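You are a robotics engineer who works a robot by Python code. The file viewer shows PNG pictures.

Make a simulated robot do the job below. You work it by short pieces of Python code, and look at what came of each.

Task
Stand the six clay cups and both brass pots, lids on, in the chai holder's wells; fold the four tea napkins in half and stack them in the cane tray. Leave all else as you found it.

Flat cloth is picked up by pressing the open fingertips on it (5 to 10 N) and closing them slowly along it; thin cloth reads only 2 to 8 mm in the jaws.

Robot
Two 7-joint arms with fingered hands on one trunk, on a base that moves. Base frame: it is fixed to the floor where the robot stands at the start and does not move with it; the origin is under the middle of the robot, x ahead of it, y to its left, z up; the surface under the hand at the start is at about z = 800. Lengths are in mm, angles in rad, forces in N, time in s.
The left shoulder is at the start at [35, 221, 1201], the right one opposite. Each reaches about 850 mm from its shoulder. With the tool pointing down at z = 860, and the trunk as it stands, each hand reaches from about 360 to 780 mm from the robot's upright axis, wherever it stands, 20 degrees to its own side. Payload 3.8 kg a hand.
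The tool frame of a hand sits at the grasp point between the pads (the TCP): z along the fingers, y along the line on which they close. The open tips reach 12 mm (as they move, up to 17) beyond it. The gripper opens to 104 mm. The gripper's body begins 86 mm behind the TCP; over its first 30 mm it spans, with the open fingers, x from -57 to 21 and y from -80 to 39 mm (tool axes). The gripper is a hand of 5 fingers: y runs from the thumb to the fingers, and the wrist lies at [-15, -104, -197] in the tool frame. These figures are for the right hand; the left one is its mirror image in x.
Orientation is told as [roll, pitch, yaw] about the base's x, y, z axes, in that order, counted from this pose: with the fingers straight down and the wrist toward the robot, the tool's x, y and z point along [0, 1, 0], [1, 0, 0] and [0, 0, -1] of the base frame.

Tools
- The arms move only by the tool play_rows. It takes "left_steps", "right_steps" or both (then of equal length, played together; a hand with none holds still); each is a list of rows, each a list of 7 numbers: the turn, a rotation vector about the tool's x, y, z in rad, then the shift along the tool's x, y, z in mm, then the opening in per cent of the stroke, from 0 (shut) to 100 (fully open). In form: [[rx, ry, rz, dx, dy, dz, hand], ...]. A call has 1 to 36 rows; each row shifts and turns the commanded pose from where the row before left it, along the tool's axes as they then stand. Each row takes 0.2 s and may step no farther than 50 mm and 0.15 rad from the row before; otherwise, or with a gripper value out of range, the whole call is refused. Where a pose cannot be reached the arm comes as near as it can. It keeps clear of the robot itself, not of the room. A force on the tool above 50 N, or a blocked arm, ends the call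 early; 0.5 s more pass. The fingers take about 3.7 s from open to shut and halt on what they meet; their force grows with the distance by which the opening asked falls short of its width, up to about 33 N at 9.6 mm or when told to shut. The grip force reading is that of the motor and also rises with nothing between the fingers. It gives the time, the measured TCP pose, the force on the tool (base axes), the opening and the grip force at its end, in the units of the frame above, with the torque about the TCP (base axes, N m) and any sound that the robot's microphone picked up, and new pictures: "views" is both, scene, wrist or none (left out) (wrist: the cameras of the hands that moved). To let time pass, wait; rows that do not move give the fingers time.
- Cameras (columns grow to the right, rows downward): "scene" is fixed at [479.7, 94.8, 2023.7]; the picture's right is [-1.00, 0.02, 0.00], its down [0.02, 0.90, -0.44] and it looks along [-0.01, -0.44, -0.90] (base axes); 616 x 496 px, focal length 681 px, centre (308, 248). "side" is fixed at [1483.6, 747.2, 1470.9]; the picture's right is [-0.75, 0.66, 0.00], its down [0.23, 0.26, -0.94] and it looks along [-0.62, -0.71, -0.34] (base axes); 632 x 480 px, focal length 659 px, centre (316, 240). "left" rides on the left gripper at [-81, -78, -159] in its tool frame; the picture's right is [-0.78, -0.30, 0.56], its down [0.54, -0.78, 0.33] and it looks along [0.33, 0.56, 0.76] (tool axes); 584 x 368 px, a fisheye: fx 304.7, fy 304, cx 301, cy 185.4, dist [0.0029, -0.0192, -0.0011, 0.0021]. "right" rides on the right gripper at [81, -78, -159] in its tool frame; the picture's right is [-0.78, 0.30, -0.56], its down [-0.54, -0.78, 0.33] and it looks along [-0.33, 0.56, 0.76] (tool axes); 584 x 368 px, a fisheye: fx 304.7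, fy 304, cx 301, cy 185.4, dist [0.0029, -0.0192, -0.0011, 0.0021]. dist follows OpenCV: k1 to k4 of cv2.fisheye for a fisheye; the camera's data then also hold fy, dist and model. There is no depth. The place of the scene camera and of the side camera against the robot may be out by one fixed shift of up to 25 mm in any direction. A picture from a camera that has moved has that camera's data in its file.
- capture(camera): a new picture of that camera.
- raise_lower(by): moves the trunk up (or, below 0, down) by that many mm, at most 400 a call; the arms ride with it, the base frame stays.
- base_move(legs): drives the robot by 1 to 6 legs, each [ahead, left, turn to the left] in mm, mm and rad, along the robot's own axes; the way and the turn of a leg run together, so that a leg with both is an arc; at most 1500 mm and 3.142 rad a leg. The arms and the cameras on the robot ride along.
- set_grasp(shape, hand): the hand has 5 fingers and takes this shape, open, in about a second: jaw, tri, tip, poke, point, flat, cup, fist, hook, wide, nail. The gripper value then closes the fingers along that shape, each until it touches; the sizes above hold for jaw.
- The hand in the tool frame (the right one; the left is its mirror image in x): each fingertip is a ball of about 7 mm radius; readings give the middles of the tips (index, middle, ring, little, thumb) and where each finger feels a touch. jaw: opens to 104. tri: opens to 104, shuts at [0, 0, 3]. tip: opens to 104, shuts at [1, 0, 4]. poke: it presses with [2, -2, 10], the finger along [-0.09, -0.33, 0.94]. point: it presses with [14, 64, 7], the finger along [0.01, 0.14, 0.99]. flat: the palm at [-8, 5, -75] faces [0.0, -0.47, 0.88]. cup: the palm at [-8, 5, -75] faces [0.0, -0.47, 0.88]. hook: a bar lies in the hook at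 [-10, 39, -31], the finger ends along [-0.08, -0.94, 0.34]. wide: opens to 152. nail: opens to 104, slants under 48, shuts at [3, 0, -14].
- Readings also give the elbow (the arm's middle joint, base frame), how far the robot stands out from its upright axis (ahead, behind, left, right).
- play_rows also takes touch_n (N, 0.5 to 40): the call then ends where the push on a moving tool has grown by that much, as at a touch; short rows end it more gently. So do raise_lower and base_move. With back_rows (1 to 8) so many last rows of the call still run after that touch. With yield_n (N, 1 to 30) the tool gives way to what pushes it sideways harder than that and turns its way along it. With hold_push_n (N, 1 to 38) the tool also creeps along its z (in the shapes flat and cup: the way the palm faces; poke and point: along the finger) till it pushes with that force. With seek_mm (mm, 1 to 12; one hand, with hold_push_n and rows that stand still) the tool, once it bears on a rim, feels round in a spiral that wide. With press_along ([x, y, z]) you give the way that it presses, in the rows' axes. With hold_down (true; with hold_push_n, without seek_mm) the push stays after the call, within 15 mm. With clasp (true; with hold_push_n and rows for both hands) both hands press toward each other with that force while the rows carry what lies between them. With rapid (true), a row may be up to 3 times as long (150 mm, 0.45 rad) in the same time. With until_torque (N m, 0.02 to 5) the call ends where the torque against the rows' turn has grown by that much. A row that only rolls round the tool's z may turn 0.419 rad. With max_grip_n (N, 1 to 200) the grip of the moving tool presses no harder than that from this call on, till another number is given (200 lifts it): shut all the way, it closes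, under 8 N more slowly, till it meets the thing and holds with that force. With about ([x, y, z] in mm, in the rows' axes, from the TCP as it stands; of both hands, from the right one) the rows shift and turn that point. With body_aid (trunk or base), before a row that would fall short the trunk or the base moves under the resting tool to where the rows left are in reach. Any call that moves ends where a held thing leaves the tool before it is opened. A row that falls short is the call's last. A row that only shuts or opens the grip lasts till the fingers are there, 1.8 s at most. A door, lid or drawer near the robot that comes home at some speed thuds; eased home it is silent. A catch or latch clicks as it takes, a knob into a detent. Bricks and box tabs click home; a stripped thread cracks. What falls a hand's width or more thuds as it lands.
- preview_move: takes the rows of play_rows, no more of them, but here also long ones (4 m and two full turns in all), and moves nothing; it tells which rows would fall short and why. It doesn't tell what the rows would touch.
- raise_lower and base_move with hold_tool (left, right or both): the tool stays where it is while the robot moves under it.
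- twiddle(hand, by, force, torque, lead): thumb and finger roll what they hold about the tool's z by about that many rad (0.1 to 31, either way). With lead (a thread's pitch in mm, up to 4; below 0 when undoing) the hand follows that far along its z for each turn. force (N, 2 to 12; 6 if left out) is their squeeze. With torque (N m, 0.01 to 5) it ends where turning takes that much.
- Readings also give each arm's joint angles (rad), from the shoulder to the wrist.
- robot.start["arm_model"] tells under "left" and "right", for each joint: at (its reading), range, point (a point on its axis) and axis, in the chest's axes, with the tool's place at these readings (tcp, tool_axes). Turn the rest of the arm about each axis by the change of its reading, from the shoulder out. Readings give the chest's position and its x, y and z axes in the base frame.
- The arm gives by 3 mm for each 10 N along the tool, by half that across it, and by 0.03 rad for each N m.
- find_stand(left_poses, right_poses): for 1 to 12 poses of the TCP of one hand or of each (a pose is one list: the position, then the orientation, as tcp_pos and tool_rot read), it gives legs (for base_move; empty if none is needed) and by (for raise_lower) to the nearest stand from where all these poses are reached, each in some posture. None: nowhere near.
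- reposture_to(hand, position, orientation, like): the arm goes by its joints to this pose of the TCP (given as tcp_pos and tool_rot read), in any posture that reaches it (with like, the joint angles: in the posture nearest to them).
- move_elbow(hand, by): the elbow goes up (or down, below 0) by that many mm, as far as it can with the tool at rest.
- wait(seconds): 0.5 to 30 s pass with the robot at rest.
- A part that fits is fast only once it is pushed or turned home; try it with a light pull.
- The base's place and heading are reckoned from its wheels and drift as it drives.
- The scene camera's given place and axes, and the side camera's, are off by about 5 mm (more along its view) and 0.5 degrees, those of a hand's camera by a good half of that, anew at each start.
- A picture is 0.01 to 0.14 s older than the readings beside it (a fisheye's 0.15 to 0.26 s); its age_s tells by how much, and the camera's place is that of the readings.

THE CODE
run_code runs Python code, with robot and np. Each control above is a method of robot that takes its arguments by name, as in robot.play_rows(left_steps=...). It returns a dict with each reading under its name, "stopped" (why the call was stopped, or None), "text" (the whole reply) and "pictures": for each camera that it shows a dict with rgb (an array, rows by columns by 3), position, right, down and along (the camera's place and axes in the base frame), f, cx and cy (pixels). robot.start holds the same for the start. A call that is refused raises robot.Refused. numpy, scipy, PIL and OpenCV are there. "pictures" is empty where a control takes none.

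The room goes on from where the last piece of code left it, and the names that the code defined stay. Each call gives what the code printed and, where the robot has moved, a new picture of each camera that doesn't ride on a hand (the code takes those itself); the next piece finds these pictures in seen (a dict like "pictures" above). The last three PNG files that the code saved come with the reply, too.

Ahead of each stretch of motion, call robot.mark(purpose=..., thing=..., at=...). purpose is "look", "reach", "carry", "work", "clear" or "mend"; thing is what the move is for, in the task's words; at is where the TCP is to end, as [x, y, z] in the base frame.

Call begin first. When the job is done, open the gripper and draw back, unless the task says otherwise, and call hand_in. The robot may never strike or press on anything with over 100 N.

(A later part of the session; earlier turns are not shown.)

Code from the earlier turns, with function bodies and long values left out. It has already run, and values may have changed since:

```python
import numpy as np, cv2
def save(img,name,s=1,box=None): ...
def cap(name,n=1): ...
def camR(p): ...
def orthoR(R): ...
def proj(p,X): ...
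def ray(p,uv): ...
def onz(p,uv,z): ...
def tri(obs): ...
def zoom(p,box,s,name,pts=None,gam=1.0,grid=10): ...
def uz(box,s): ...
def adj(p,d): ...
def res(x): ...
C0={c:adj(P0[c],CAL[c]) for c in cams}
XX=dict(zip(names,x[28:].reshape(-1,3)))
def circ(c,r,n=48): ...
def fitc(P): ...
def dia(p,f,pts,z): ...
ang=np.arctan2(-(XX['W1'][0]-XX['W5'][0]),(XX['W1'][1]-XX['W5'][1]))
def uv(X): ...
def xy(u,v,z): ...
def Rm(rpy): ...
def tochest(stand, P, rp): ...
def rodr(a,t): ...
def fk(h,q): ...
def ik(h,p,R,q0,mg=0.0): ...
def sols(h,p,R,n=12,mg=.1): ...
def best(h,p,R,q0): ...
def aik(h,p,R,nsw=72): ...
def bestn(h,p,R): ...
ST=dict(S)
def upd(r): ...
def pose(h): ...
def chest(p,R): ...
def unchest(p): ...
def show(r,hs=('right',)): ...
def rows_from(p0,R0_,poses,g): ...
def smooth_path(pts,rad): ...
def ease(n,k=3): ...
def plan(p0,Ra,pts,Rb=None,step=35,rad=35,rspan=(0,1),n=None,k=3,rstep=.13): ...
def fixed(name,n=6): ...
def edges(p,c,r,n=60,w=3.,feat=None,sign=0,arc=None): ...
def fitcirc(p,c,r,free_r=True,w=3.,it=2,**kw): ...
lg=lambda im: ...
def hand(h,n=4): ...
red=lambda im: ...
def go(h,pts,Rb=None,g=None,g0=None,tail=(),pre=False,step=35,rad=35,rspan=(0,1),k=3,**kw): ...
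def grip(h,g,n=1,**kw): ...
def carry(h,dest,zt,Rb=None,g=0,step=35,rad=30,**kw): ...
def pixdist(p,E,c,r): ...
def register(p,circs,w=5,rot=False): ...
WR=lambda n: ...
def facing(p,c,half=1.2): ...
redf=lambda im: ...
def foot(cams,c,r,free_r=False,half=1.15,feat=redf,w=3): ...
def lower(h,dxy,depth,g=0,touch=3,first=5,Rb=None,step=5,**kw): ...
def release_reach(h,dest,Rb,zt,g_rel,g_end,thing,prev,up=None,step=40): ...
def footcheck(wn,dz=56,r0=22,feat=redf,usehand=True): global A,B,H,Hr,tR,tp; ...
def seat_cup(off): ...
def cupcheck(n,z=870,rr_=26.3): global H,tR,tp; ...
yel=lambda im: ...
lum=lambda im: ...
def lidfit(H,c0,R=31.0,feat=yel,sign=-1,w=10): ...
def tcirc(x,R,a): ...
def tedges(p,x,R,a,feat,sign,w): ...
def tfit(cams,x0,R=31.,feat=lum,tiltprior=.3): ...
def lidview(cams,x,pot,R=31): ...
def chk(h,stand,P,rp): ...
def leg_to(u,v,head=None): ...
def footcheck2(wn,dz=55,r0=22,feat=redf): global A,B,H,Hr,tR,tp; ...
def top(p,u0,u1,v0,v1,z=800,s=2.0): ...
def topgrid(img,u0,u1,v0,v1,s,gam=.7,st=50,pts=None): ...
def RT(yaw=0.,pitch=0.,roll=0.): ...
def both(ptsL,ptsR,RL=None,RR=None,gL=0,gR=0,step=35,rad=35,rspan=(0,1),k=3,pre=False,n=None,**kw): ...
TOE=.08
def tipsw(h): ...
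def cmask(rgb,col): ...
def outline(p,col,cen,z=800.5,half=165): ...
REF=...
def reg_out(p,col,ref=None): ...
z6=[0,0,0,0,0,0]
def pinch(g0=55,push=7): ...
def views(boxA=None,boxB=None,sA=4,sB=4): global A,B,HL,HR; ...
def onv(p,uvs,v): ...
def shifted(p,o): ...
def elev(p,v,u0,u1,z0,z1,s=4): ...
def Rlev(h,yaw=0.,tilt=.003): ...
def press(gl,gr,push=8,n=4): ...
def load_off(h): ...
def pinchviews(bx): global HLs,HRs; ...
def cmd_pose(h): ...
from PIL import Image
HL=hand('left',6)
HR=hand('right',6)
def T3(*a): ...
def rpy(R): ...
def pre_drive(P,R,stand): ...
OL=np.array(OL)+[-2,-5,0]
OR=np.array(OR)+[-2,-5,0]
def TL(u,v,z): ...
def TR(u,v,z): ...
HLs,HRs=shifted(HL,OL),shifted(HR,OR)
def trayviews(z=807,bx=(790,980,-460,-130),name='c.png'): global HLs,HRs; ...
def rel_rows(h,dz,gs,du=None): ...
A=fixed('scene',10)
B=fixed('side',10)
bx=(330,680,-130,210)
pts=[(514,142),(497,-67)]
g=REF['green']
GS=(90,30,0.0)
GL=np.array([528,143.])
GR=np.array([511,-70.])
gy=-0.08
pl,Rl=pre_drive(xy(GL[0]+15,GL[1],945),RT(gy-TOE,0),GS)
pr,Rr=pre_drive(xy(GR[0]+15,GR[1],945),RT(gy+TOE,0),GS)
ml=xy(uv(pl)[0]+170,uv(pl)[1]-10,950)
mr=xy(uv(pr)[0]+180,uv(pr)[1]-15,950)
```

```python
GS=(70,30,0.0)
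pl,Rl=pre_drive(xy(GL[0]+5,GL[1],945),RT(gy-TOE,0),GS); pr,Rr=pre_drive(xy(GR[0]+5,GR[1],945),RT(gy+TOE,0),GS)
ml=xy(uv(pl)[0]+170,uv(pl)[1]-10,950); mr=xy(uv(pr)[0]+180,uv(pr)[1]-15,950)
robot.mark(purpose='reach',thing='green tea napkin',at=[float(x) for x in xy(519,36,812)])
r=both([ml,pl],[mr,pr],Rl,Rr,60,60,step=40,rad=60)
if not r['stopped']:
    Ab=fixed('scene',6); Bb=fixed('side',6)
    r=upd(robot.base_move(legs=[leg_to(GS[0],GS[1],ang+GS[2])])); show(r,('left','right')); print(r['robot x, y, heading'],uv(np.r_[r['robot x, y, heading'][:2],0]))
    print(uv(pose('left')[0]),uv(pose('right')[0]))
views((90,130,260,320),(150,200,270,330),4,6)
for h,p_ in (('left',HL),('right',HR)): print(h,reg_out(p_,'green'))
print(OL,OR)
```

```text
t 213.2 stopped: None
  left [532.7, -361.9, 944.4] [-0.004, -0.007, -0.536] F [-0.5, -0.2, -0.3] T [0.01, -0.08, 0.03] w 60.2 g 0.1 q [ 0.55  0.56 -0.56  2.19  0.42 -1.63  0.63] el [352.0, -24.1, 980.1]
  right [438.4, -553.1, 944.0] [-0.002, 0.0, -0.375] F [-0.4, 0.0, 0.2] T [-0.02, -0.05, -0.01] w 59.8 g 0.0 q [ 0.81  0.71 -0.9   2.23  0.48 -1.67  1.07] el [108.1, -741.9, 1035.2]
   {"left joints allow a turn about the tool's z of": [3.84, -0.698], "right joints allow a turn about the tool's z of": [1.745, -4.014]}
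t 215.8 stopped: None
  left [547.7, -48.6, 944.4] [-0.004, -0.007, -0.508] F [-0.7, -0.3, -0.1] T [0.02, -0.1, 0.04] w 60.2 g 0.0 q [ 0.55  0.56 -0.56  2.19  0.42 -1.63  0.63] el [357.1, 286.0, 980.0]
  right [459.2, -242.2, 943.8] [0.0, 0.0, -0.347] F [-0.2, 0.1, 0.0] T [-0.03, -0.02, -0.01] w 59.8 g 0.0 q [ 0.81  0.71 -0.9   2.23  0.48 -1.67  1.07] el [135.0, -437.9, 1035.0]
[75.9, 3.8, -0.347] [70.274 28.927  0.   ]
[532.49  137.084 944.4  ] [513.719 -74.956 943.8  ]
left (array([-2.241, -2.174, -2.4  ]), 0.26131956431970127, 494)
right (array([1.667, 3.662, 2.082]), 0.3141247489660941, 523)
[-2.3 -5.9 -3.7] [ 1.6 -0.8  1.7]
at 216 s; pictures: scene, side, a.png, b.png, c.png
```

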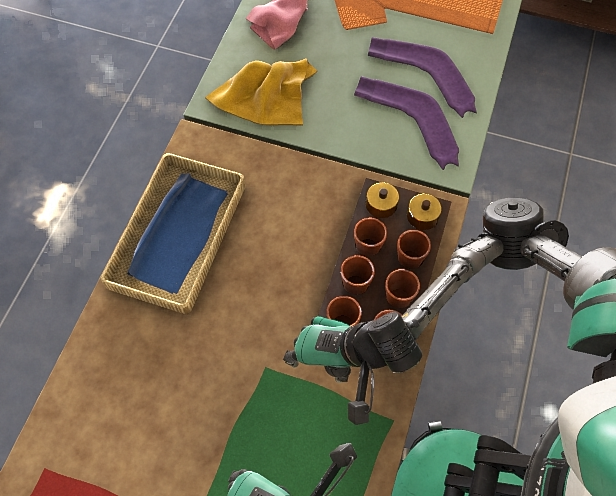

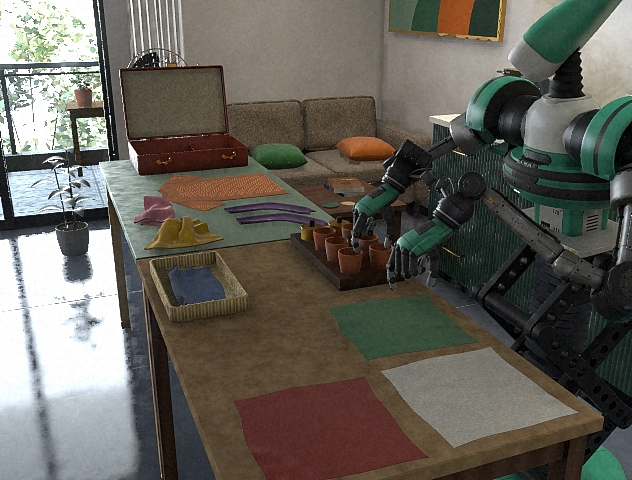

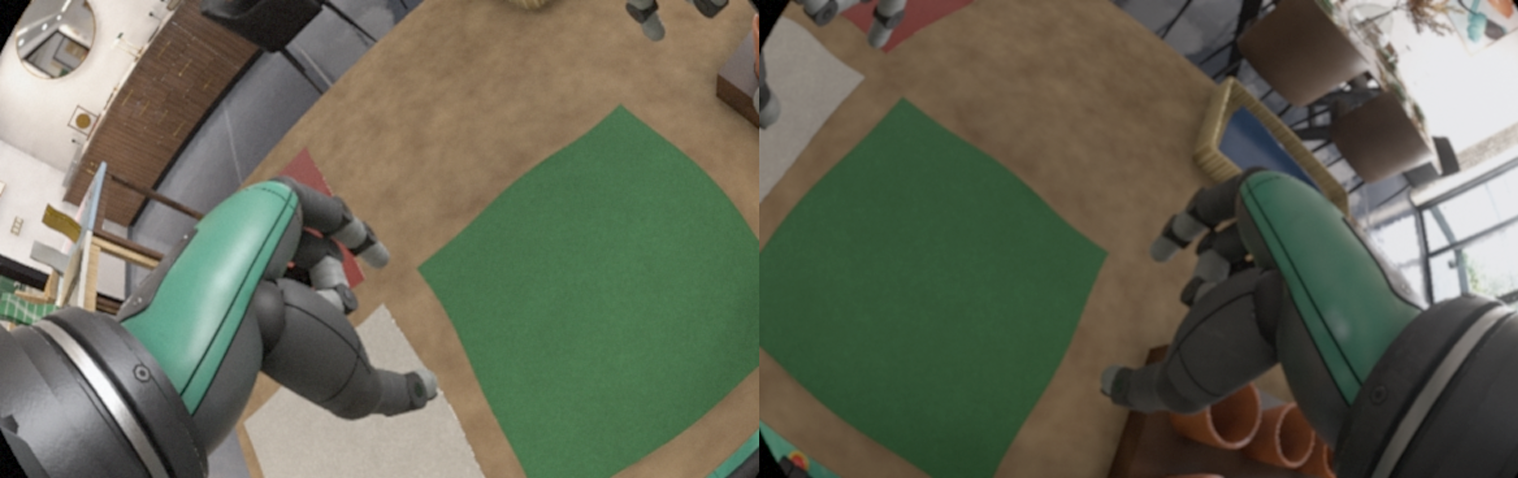

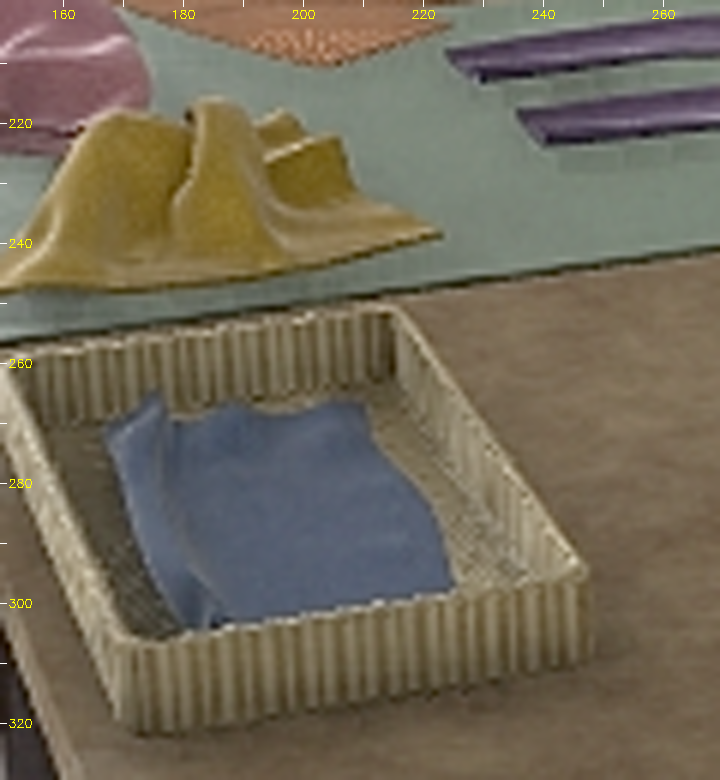

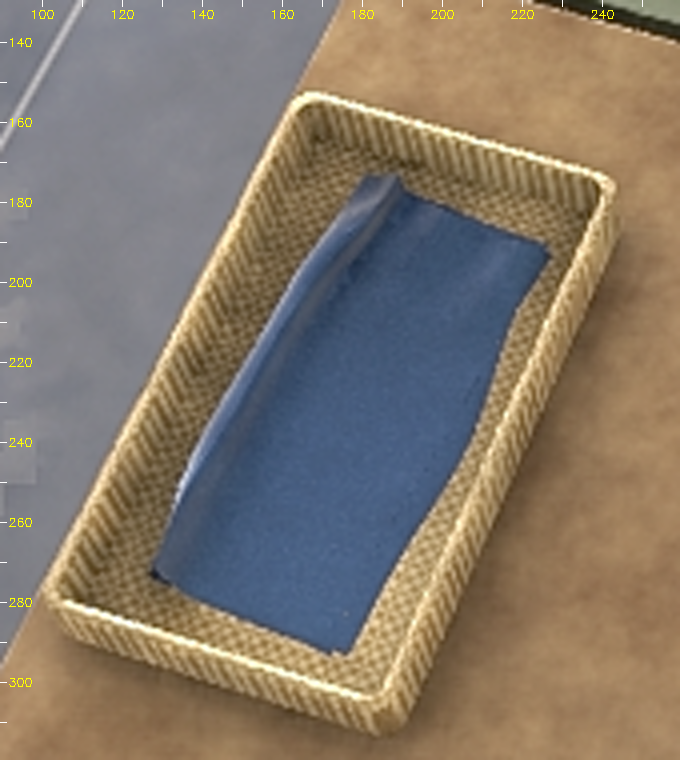

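```python
OL=np.array([-2.2,-2.2,-3.]); OR=np.array([1.7,3.7,1.9])
r=both([TL(*GL,850),TL(*GL,816)],[TR(*GR,850),TR(*GR,816)],RT(gy-TOE,0),RT(gy+TOE,0),60,60,step=22,rad=20)
T0={h:np.array(ST[h+'_ft_torque']) for h in ('left','right')}
print(uv(tipsw('left'))[[0,4]]+OL,uv(tipsw('right'))[[0,4]]+OR)
if not r['stopped']:
    robot.mark(purpose='work',thing='green tea napkin',at=[float(x) for x in xy(519,36,811)])
    r=press(60,60,7.5)
    print(uv(tipsw('left'))[[0,4]]+OL,uv(tipsw('right'))[[0,4]]+OR)
pinchviews((350,670,-120,200))
```

```text
t 217.9 stopped: None
  left [549.0, -38.9, 818.9] [0.0, -0.001, -0.503] F [-0.2, 0.4, 0.2] T [-0.06, -0.02, -0.01] w 60.2 g 0.0 q [ 0.33  0.6  -0.63  2.03  0.26 -1.28  0.64] el [311.0, 311.1, 960.9]
  right [454.8, -238.3, 814.2] [-0.002, 0.002, -0.339] F [-0.4, 0.1, -0.1] T [-0.03, -0.06, -0.01] w 59.8 g 0.0 q [ 0.62  0.73 -1.06  2.06  0.24 -1.36  1.13] el [98.1, -427.8, 1005.0]
   {"left joints allow a turn about the tool's z of": [3.665, -1.571], "right joints allow a turn about the tool's z of": [1.222, -4.014]}
[[565.368 138.278 811.638]
 [489.579 150.705 812.861]] [[548.461 -68.8   812.023]
 [471.161 -68.313 812.876]]
t 219.1 stopped: None
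  left [548.4, -39.3, 813.9] [0.0, -0.009, -0.503] F [-0.6, 0.7, 8.2] T [-0.01, -0.05, 0.02] w 61.2 g 0.1 q [ 0.32  0.59 -0.64  2.02  0.25 -1.26  0.64] el [309.0, 311.0, 960.0]
  right [455.4, -238.8, 810.6] [0.0, 0.0, -0.339] F [-0.3, -1.1, 8.5] T [0.09, 0.14, 0.05] w 61.0 g 0.1 q [ 0.62  0.73 -1.06  2.05  0.23 -1.35  1.13] el [98.1, -427.0, 1004.0]
   {'left_mean force': [-0.31, 0.33, 4.08], 'right_mean force': [-0.27, -0.29, 5.17], 'right_touch': [[2.6, 40.1, 11.5], None, None, None, None], "left joints allow a turn about the tool's z of": [3.665, -1.571], "right joints allow a turn about the tool's z of": [1.396, -4.014]}
load centres [7. 1.] [  7. -27.]
[[564.969 137.695 806.939]
 [489.173 150.124 807.547]] [[549.201 -69.063 808.5  ]
 [471.302 -69.778 809.5  ]]
at 219 s; pictures: scene, side, a.png, c.png
```

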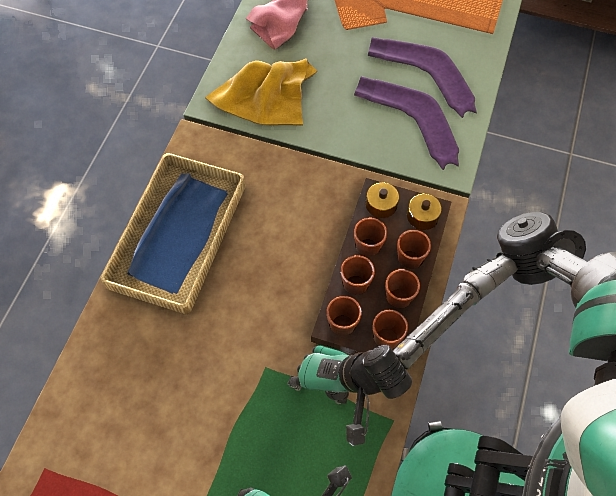

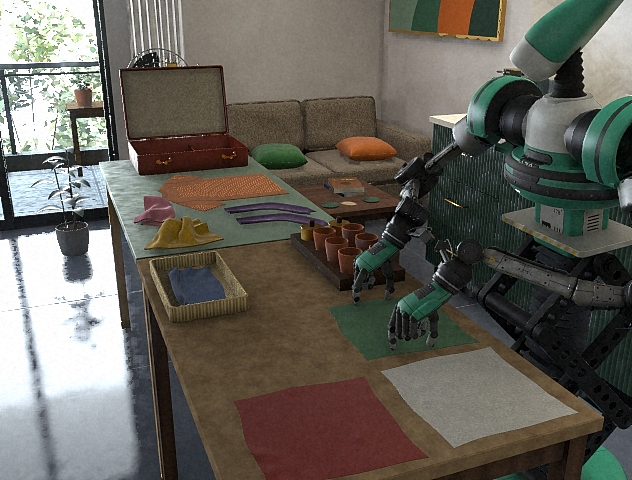

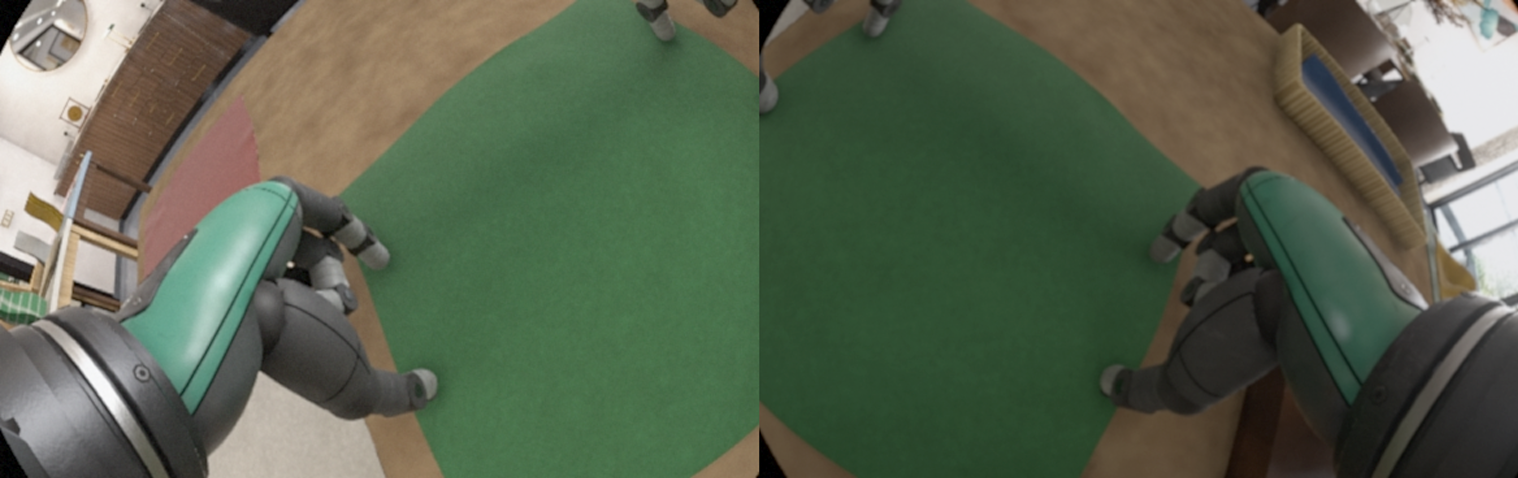

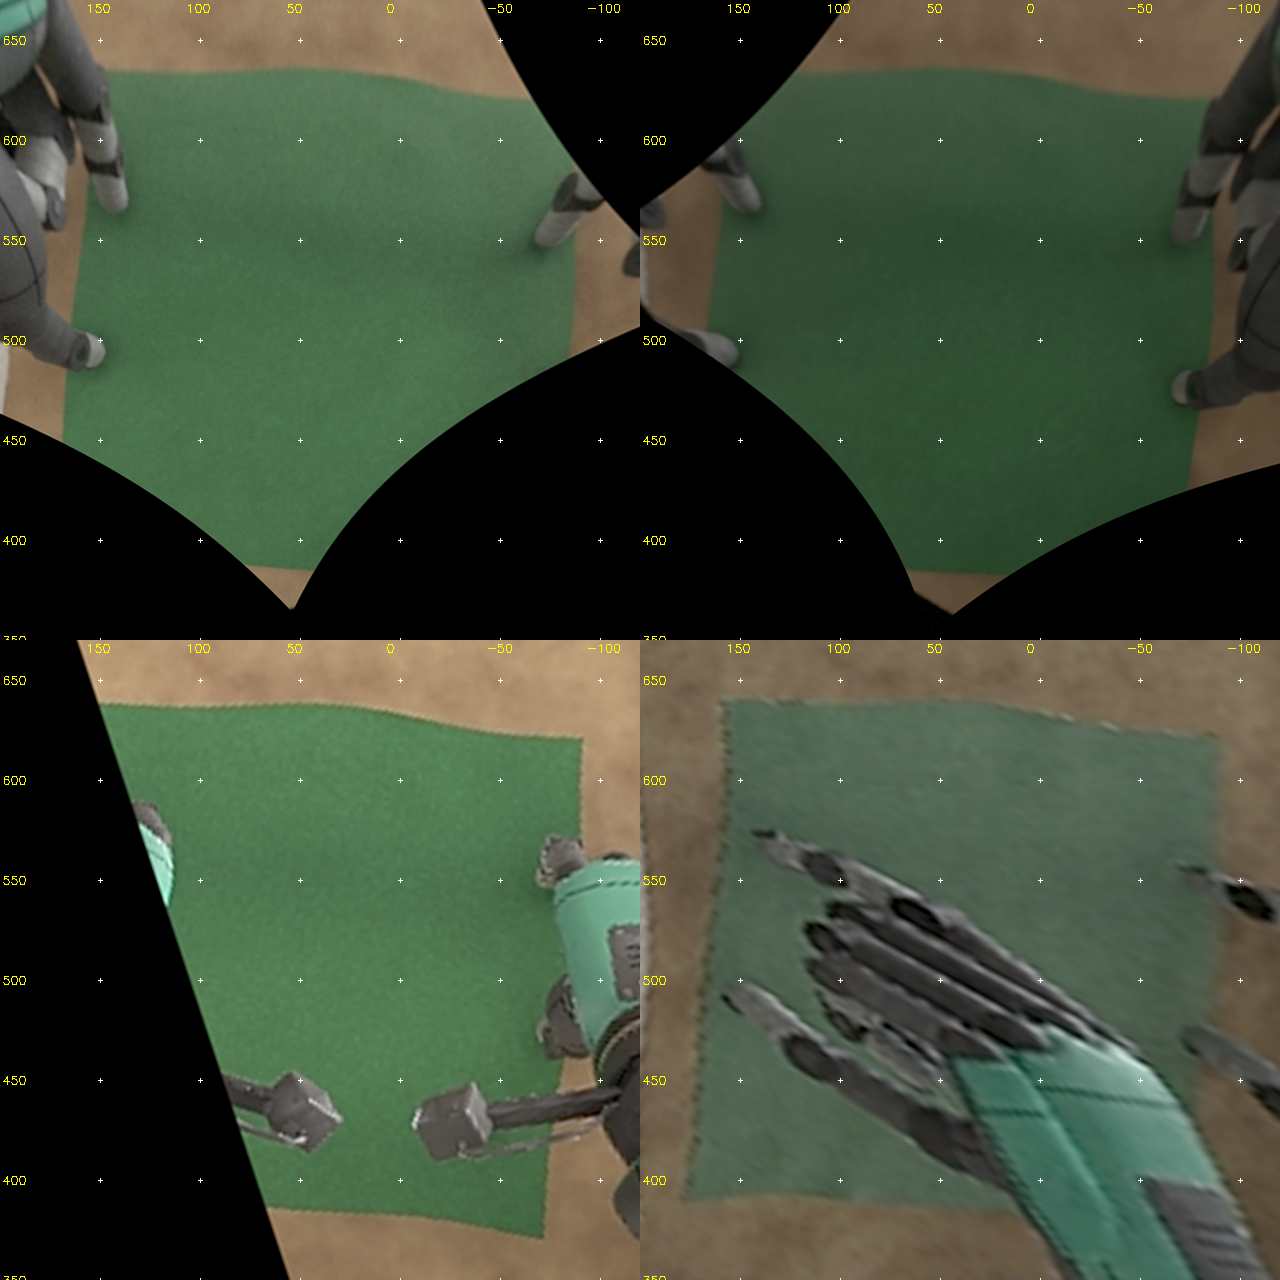

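```python
L=[z6+[60.]]+[z6+[0.]]*4; R_=[[0.012,0,0,0,0,0,60.]]+[z6+[0.]]*4
r=upd(robot.play_rows(left_steps=L,right_steps=R_,hold_push_n=7,max_grip_n=22)); show(r,('left','right'))
pinchviews((350,670,-120,200))
zoom(B,(315,270,495,370),6,'b.png',gam=.7)
```

```text
t 222.0 stopped: None
  left [548.7, -39.5, 813.7] [-0.003, -0.009, -0.503] F [0.4, -1.0, 8.5] T [-0.06, -0.06, 0.04] w 11.5 g 21.9 q [ 0.32  0.59 -0.64  2.02  0.25 -1.26  0.64] el [308.1, 309.8, 959.9]
  right [456.1, -235.7, 809.6] [0.003, 0.007, -0.342] F [0.1, 3.8, 8.3] T [-0.01, -0.07, 0.02] w 16.5 g 21.5 q [ 0.62  0.72 -1.06  2.05  0.24 -1.35  1.13] el [100.0, -424.9, 1003.1]
   {'left_mean force': [0.42, -0.93, 8.54], 'right_mean force': [-0.1, 1.69, 5.19], "left joints allow a turn about the tool's z of": [3.665, -1.571], "right joints allow a turn about the tool's z of": [1.396, -4.014]}
at 222 s; pictures: scene, side, a.png, c.png, b.png
```

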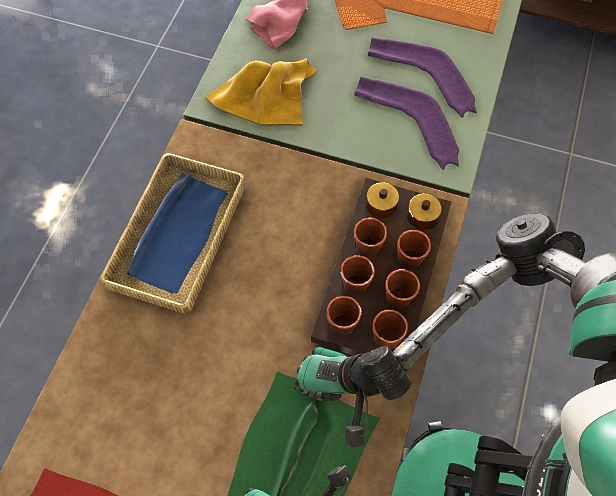

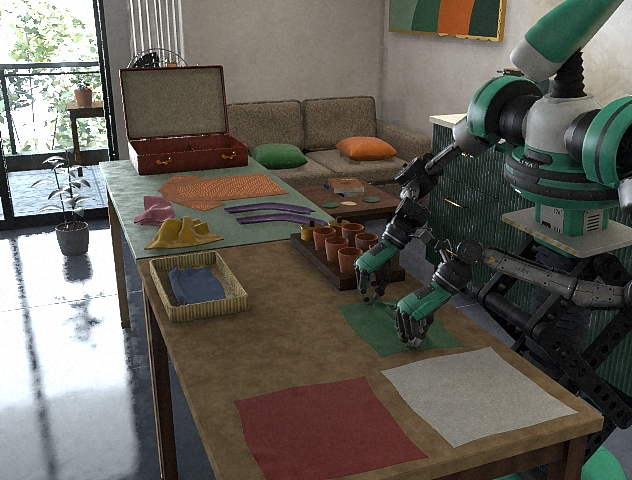

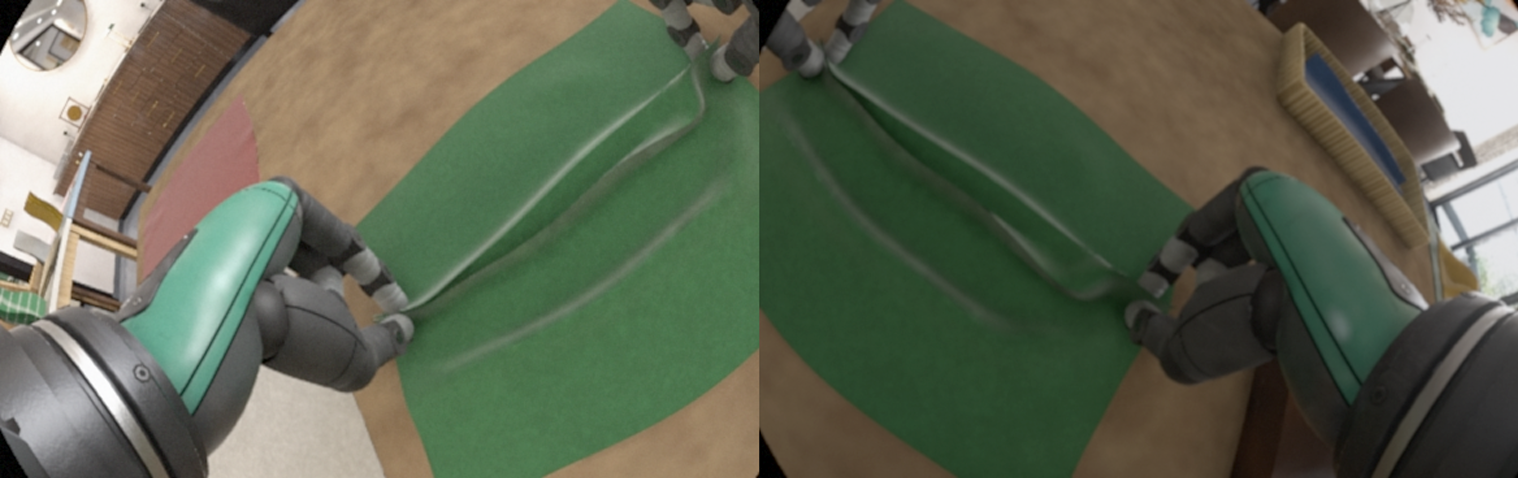

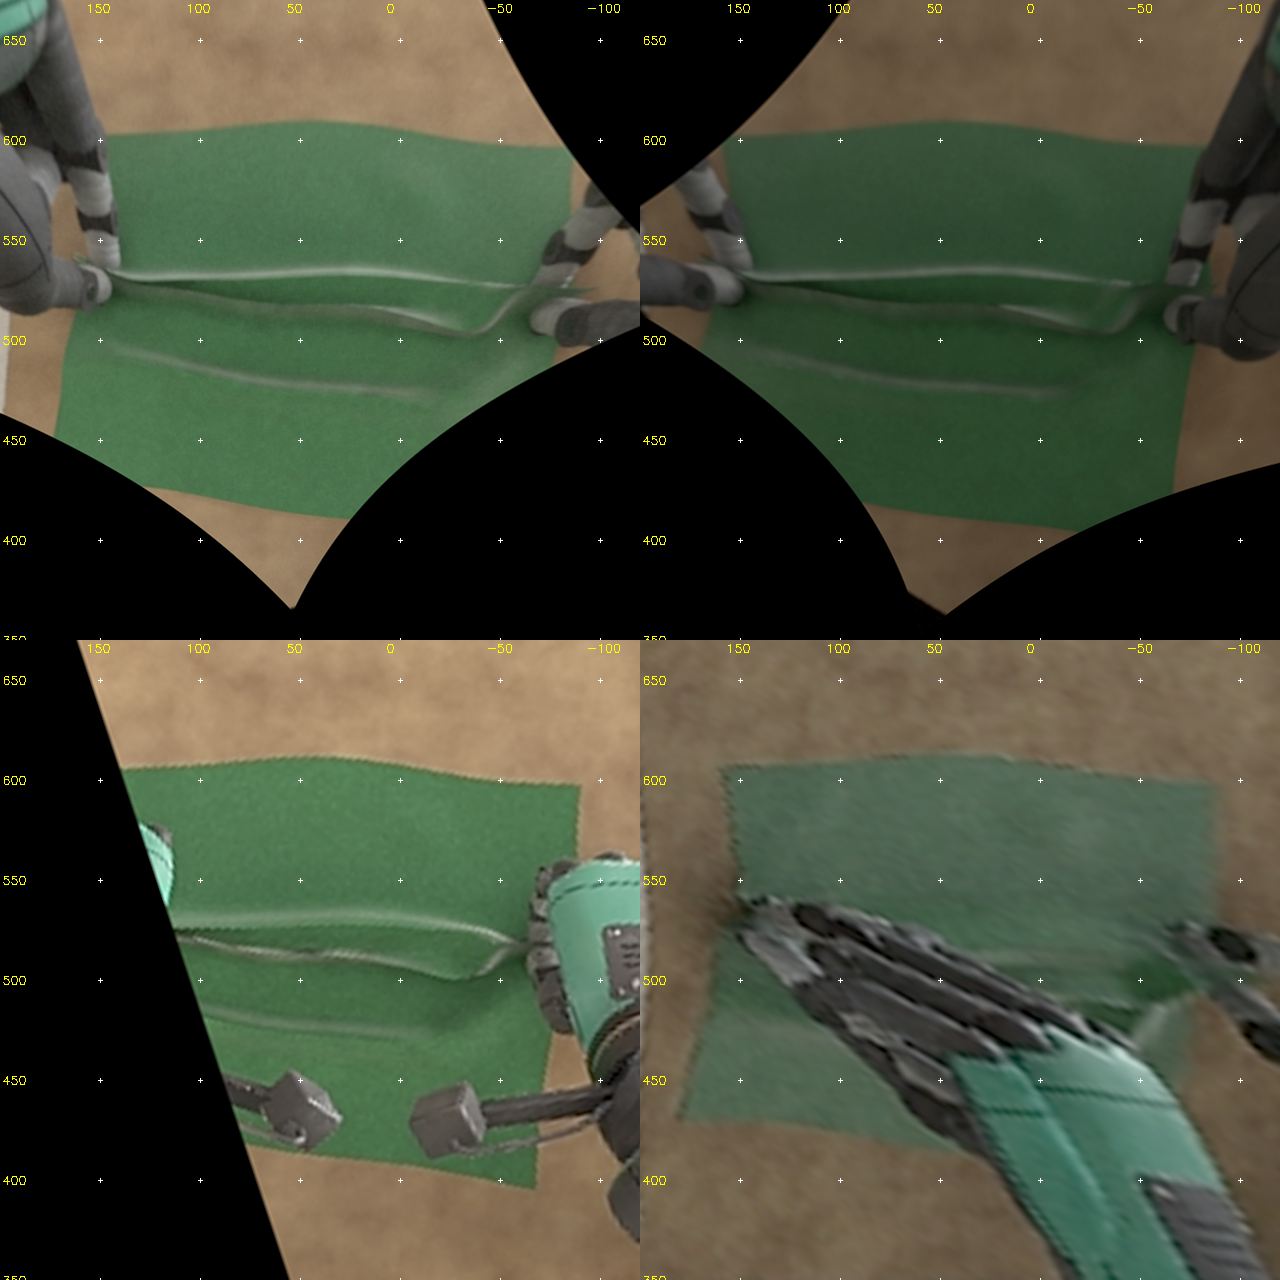

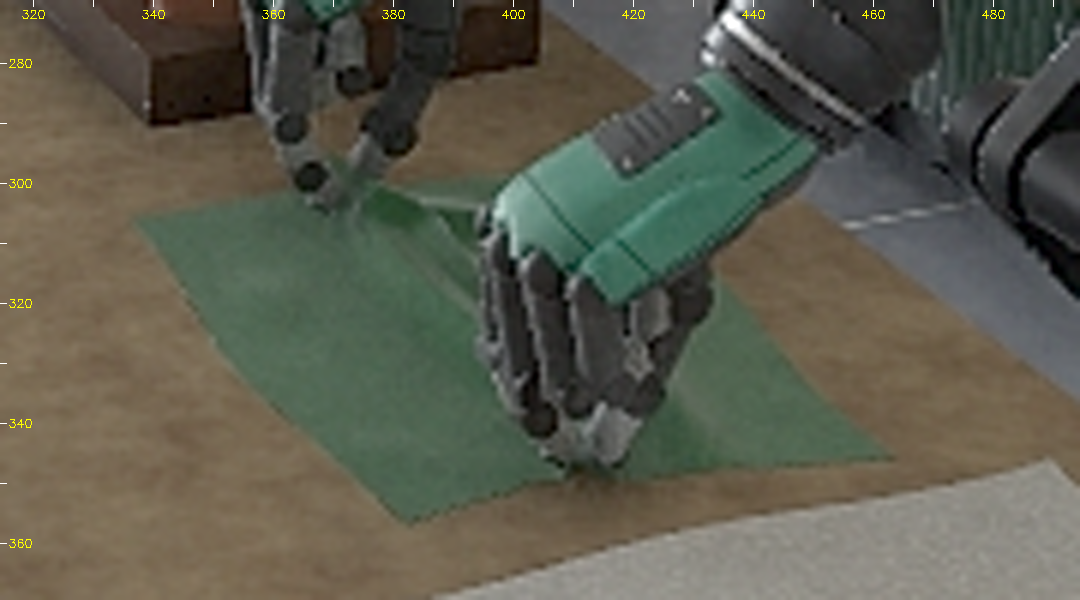

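```python
dz=[1,1,1,1,1.5,2,3,5,7,8]; gs=[0]*10
robot.mark(purpose='work',thing='green tea napkin',at=[float(x) for x in xy(560,36,960)])
r=upd(robot.play_rows(left_steps=rel_rows('left',dz,gs),right_steps=rel_rows('right',dz,gs))); show(r,('left','right'))
pinchviews((350,670,-120,200))
zoom(B,(315,260,495,370),6,'b.png',gam=.7)
```

```text
t 224.8 stopped: None
  left [548.2, -38.6, 839.3] [0.0, -0.002, -0.503] F [-0.1, 0.4, -0.3] T [-0.06, -0.02, -0.02] w 4.5 g 22.4 q [ 0.35  0.6  -0.62  2.07  0.28 -1.34  0.63] el [315.1, 310.0, 963.1]
  right [455.2, -238.8, 835.7] [-0.002, 0.012, -0.345] F [-0.3, 0.2, -0.1] T [-0.03, -0.04, -0.02] w 8.2 g 21.8 q [ 0.65  0.73 -1.03  2.1   0.28 -1.42  1.11] el [102.9, -429.0, 1007.8]
   {"left joints allow a turn about the tool's z of": [3.665, -1.396], "right joints allow a turn about the tool's z of": [0.873, -4.014]}
at 227 s; pictures: scene, side, a.png, c.png, b.png
```

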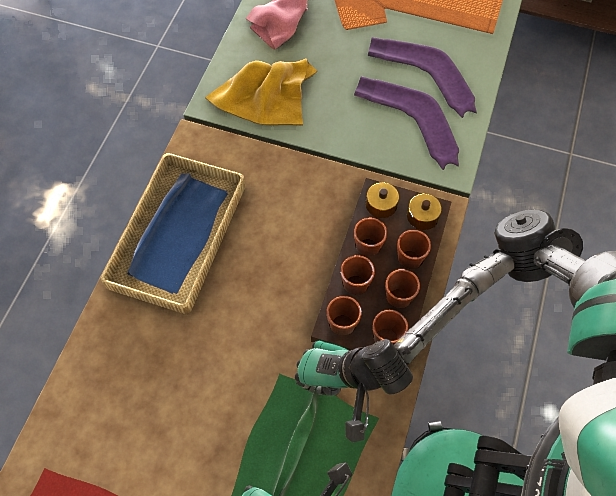

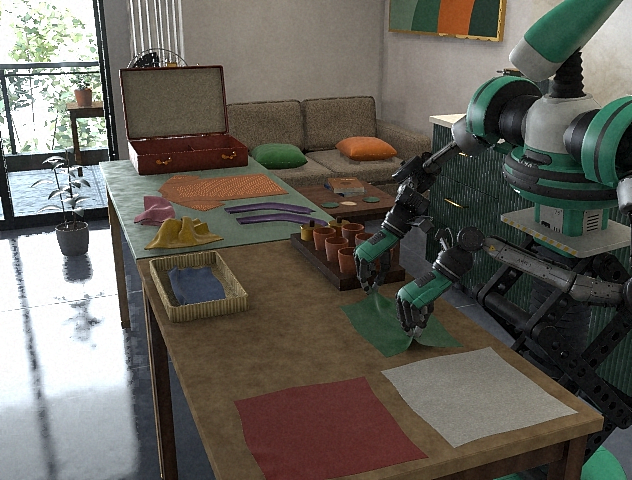

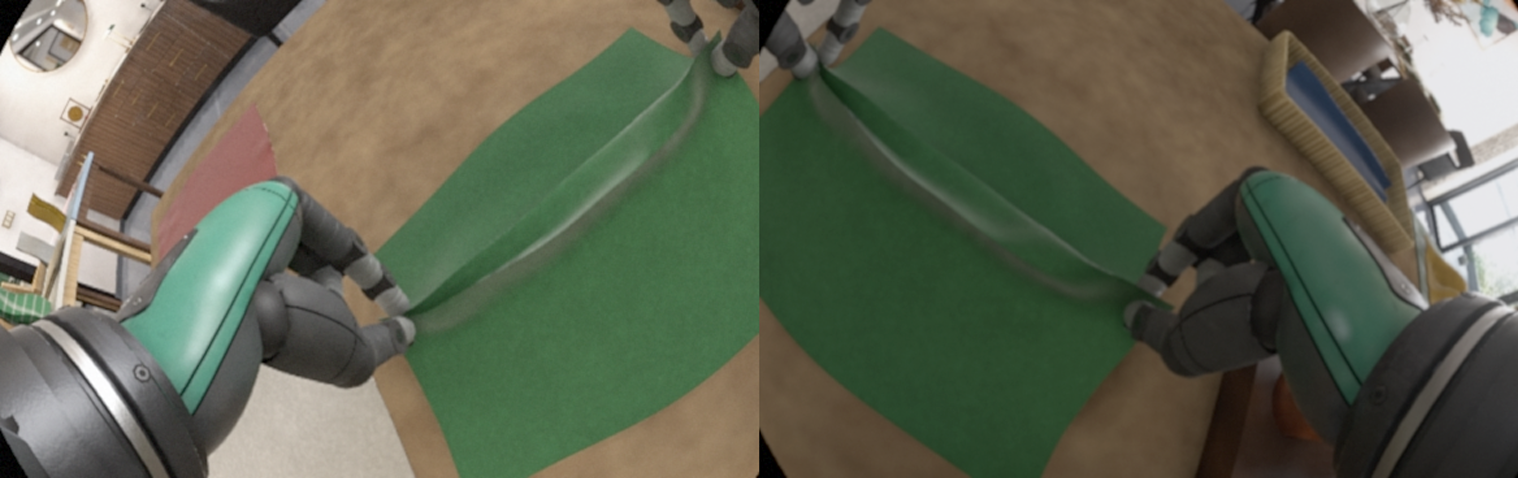

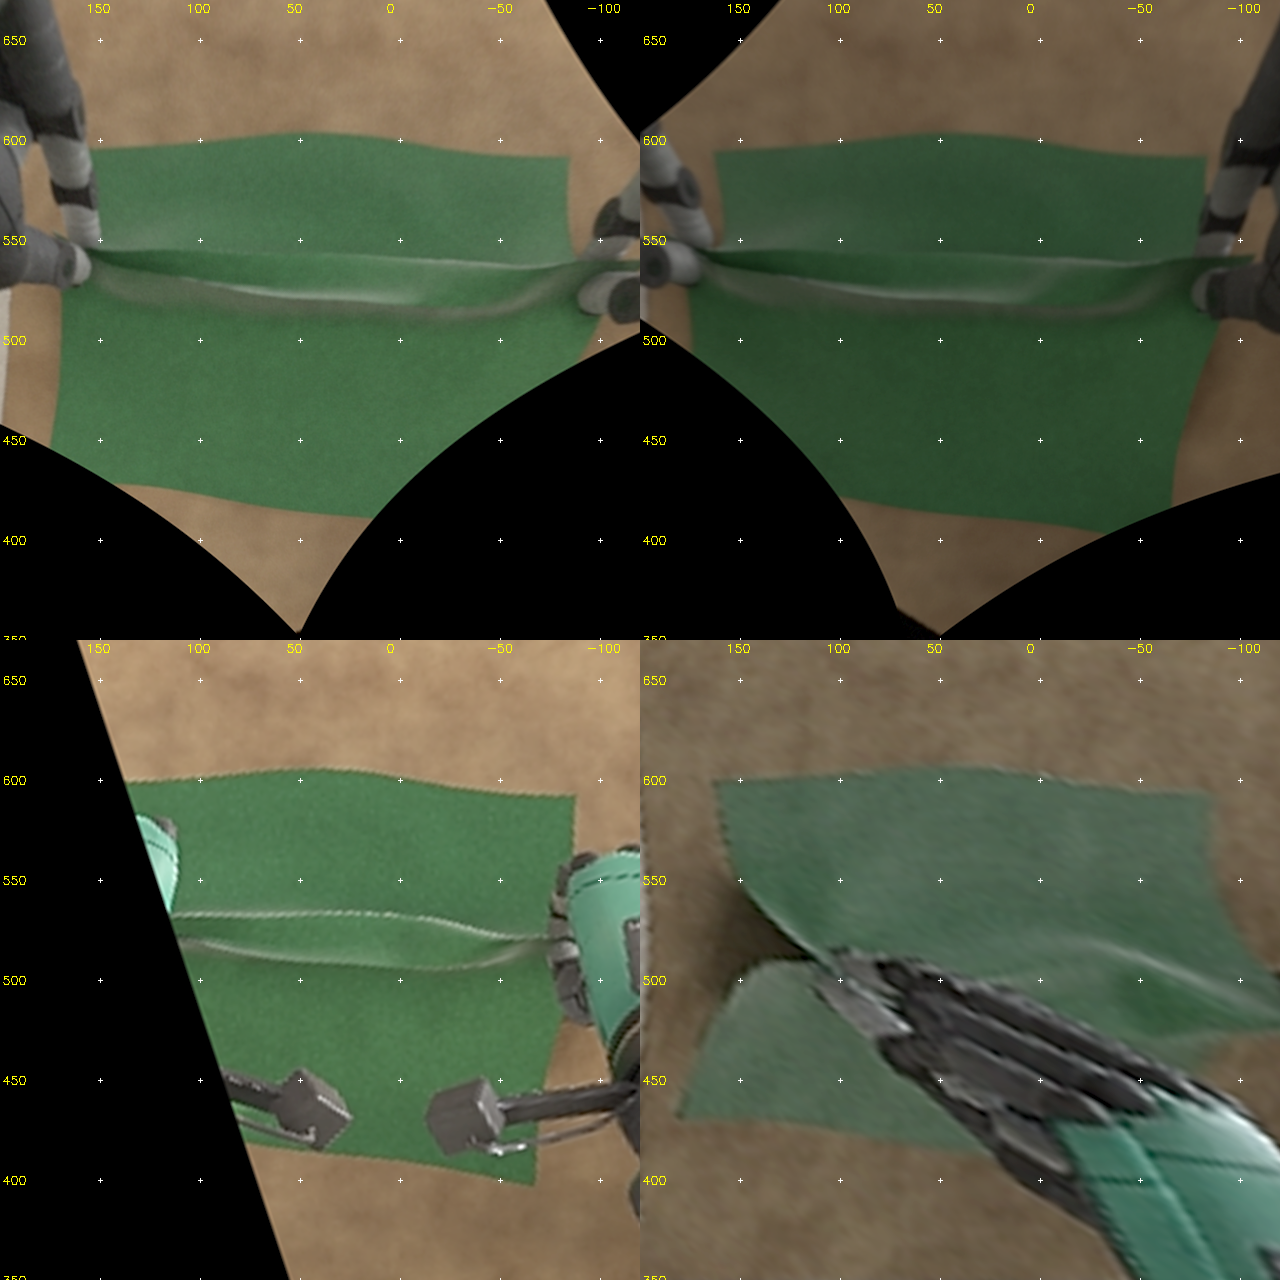

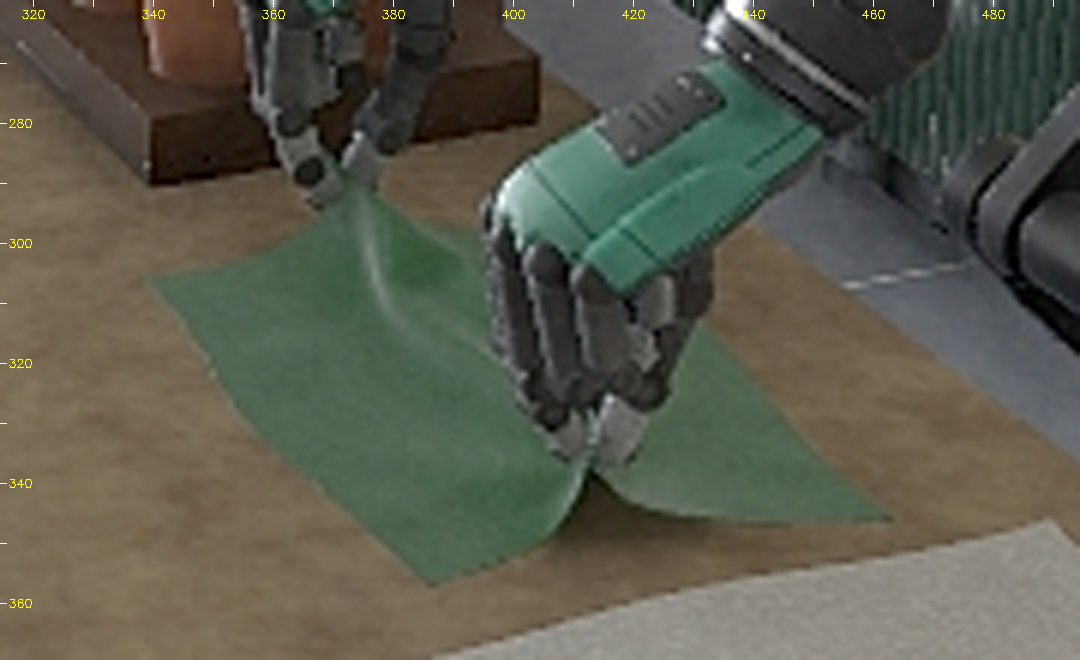

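```python
TS=(162,-262,-0.01)
sp=np.linalg.norm((uv(pose('left')[0])+OL-uv(pose('right')[0])-OR)[:2]); print(sp)
pl,Rl=pre_drive(TL(850,-296+sp/2,1005),RT(-TOE,.25),TS); pr,Rr=pre_drive(TR(850,-296-sp/2,1005),RT(TOE,.25),TS)
print(uv(pl),uv(pr))
robot.mark(purpose='carry',thing='green tea napkin',at=[float(x) for x in xy(850,-296,1005)])
a=([TL(GL[0]+3,GL[1],930),TL(GL[0]+50,GL[1]-5,985),pl],[TR(GR[0]+3,GR[1],930),TR(GR[0]+53,GR[1]-5,985),pr],Rl,Rr)
print(both(*a,step=17,rad=40,rspan=(.25,1),pre=True))
r=both(*a,step=17,rad=40,rspan=(.25,1))
views((90,230,300,496),(200,200,380,370),3,5)
```

```text
214.53098421765597
[ 760.241  106.694 1008.   ] [ 757.107 -113.749 1003.1  ]
(24, 'every row is in reach\nleft fingertips at the last pose, as now bent (base frame): [[758.0, -157.0, 1006.0], [742.0, -138.0, 1065.0], [744.0, -122.0, 1071.0], [747.0, -110.0, 1075.0], [746.0, -149.0, 1004.0]]\nright fingertips at the last pose, as now bent (base frame): [[687.0, -361.0, 1003.0], [658.0, -363.0, 1059.0], [651.0, -378.0, 1065.0], [645.0, -389.0, 1070.0], [672.0, -357.0, 1001.0]]')
t 232.4 stopped: None
  left [753.2, -153.5, 1007.9] [0.002, -0.248, -0.417] F [-0.2, 0.0, -0.3] T [-0.01, -0.04, 0.01] w 4.5 g 21.7 q [ 1.02  0.21 -0.61  1.35  0.25 -1.25  0.5 ] el [429.8, 156.0, 1046.9]
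  right [676.5, -358.9, 1002.7] [0.004, -0.246, -0.256] F [0.1, -0.1, 0.3] T [0.01, 0.05, 0.01] w 8.0 g 21.8 q [ 1.12  0.48 -0.83  1.42  0.52 -1.14  0.6 ] el [220.0, -409.0, 1078.1]
   {"left joints allow a turn about the tool's z of": [1.396, -1.396], "right joints allow a turn about the tool's z of": [1.571, -1.396]}
at 233 s; pictures: scene, side, a.png, b.png, c.png
```

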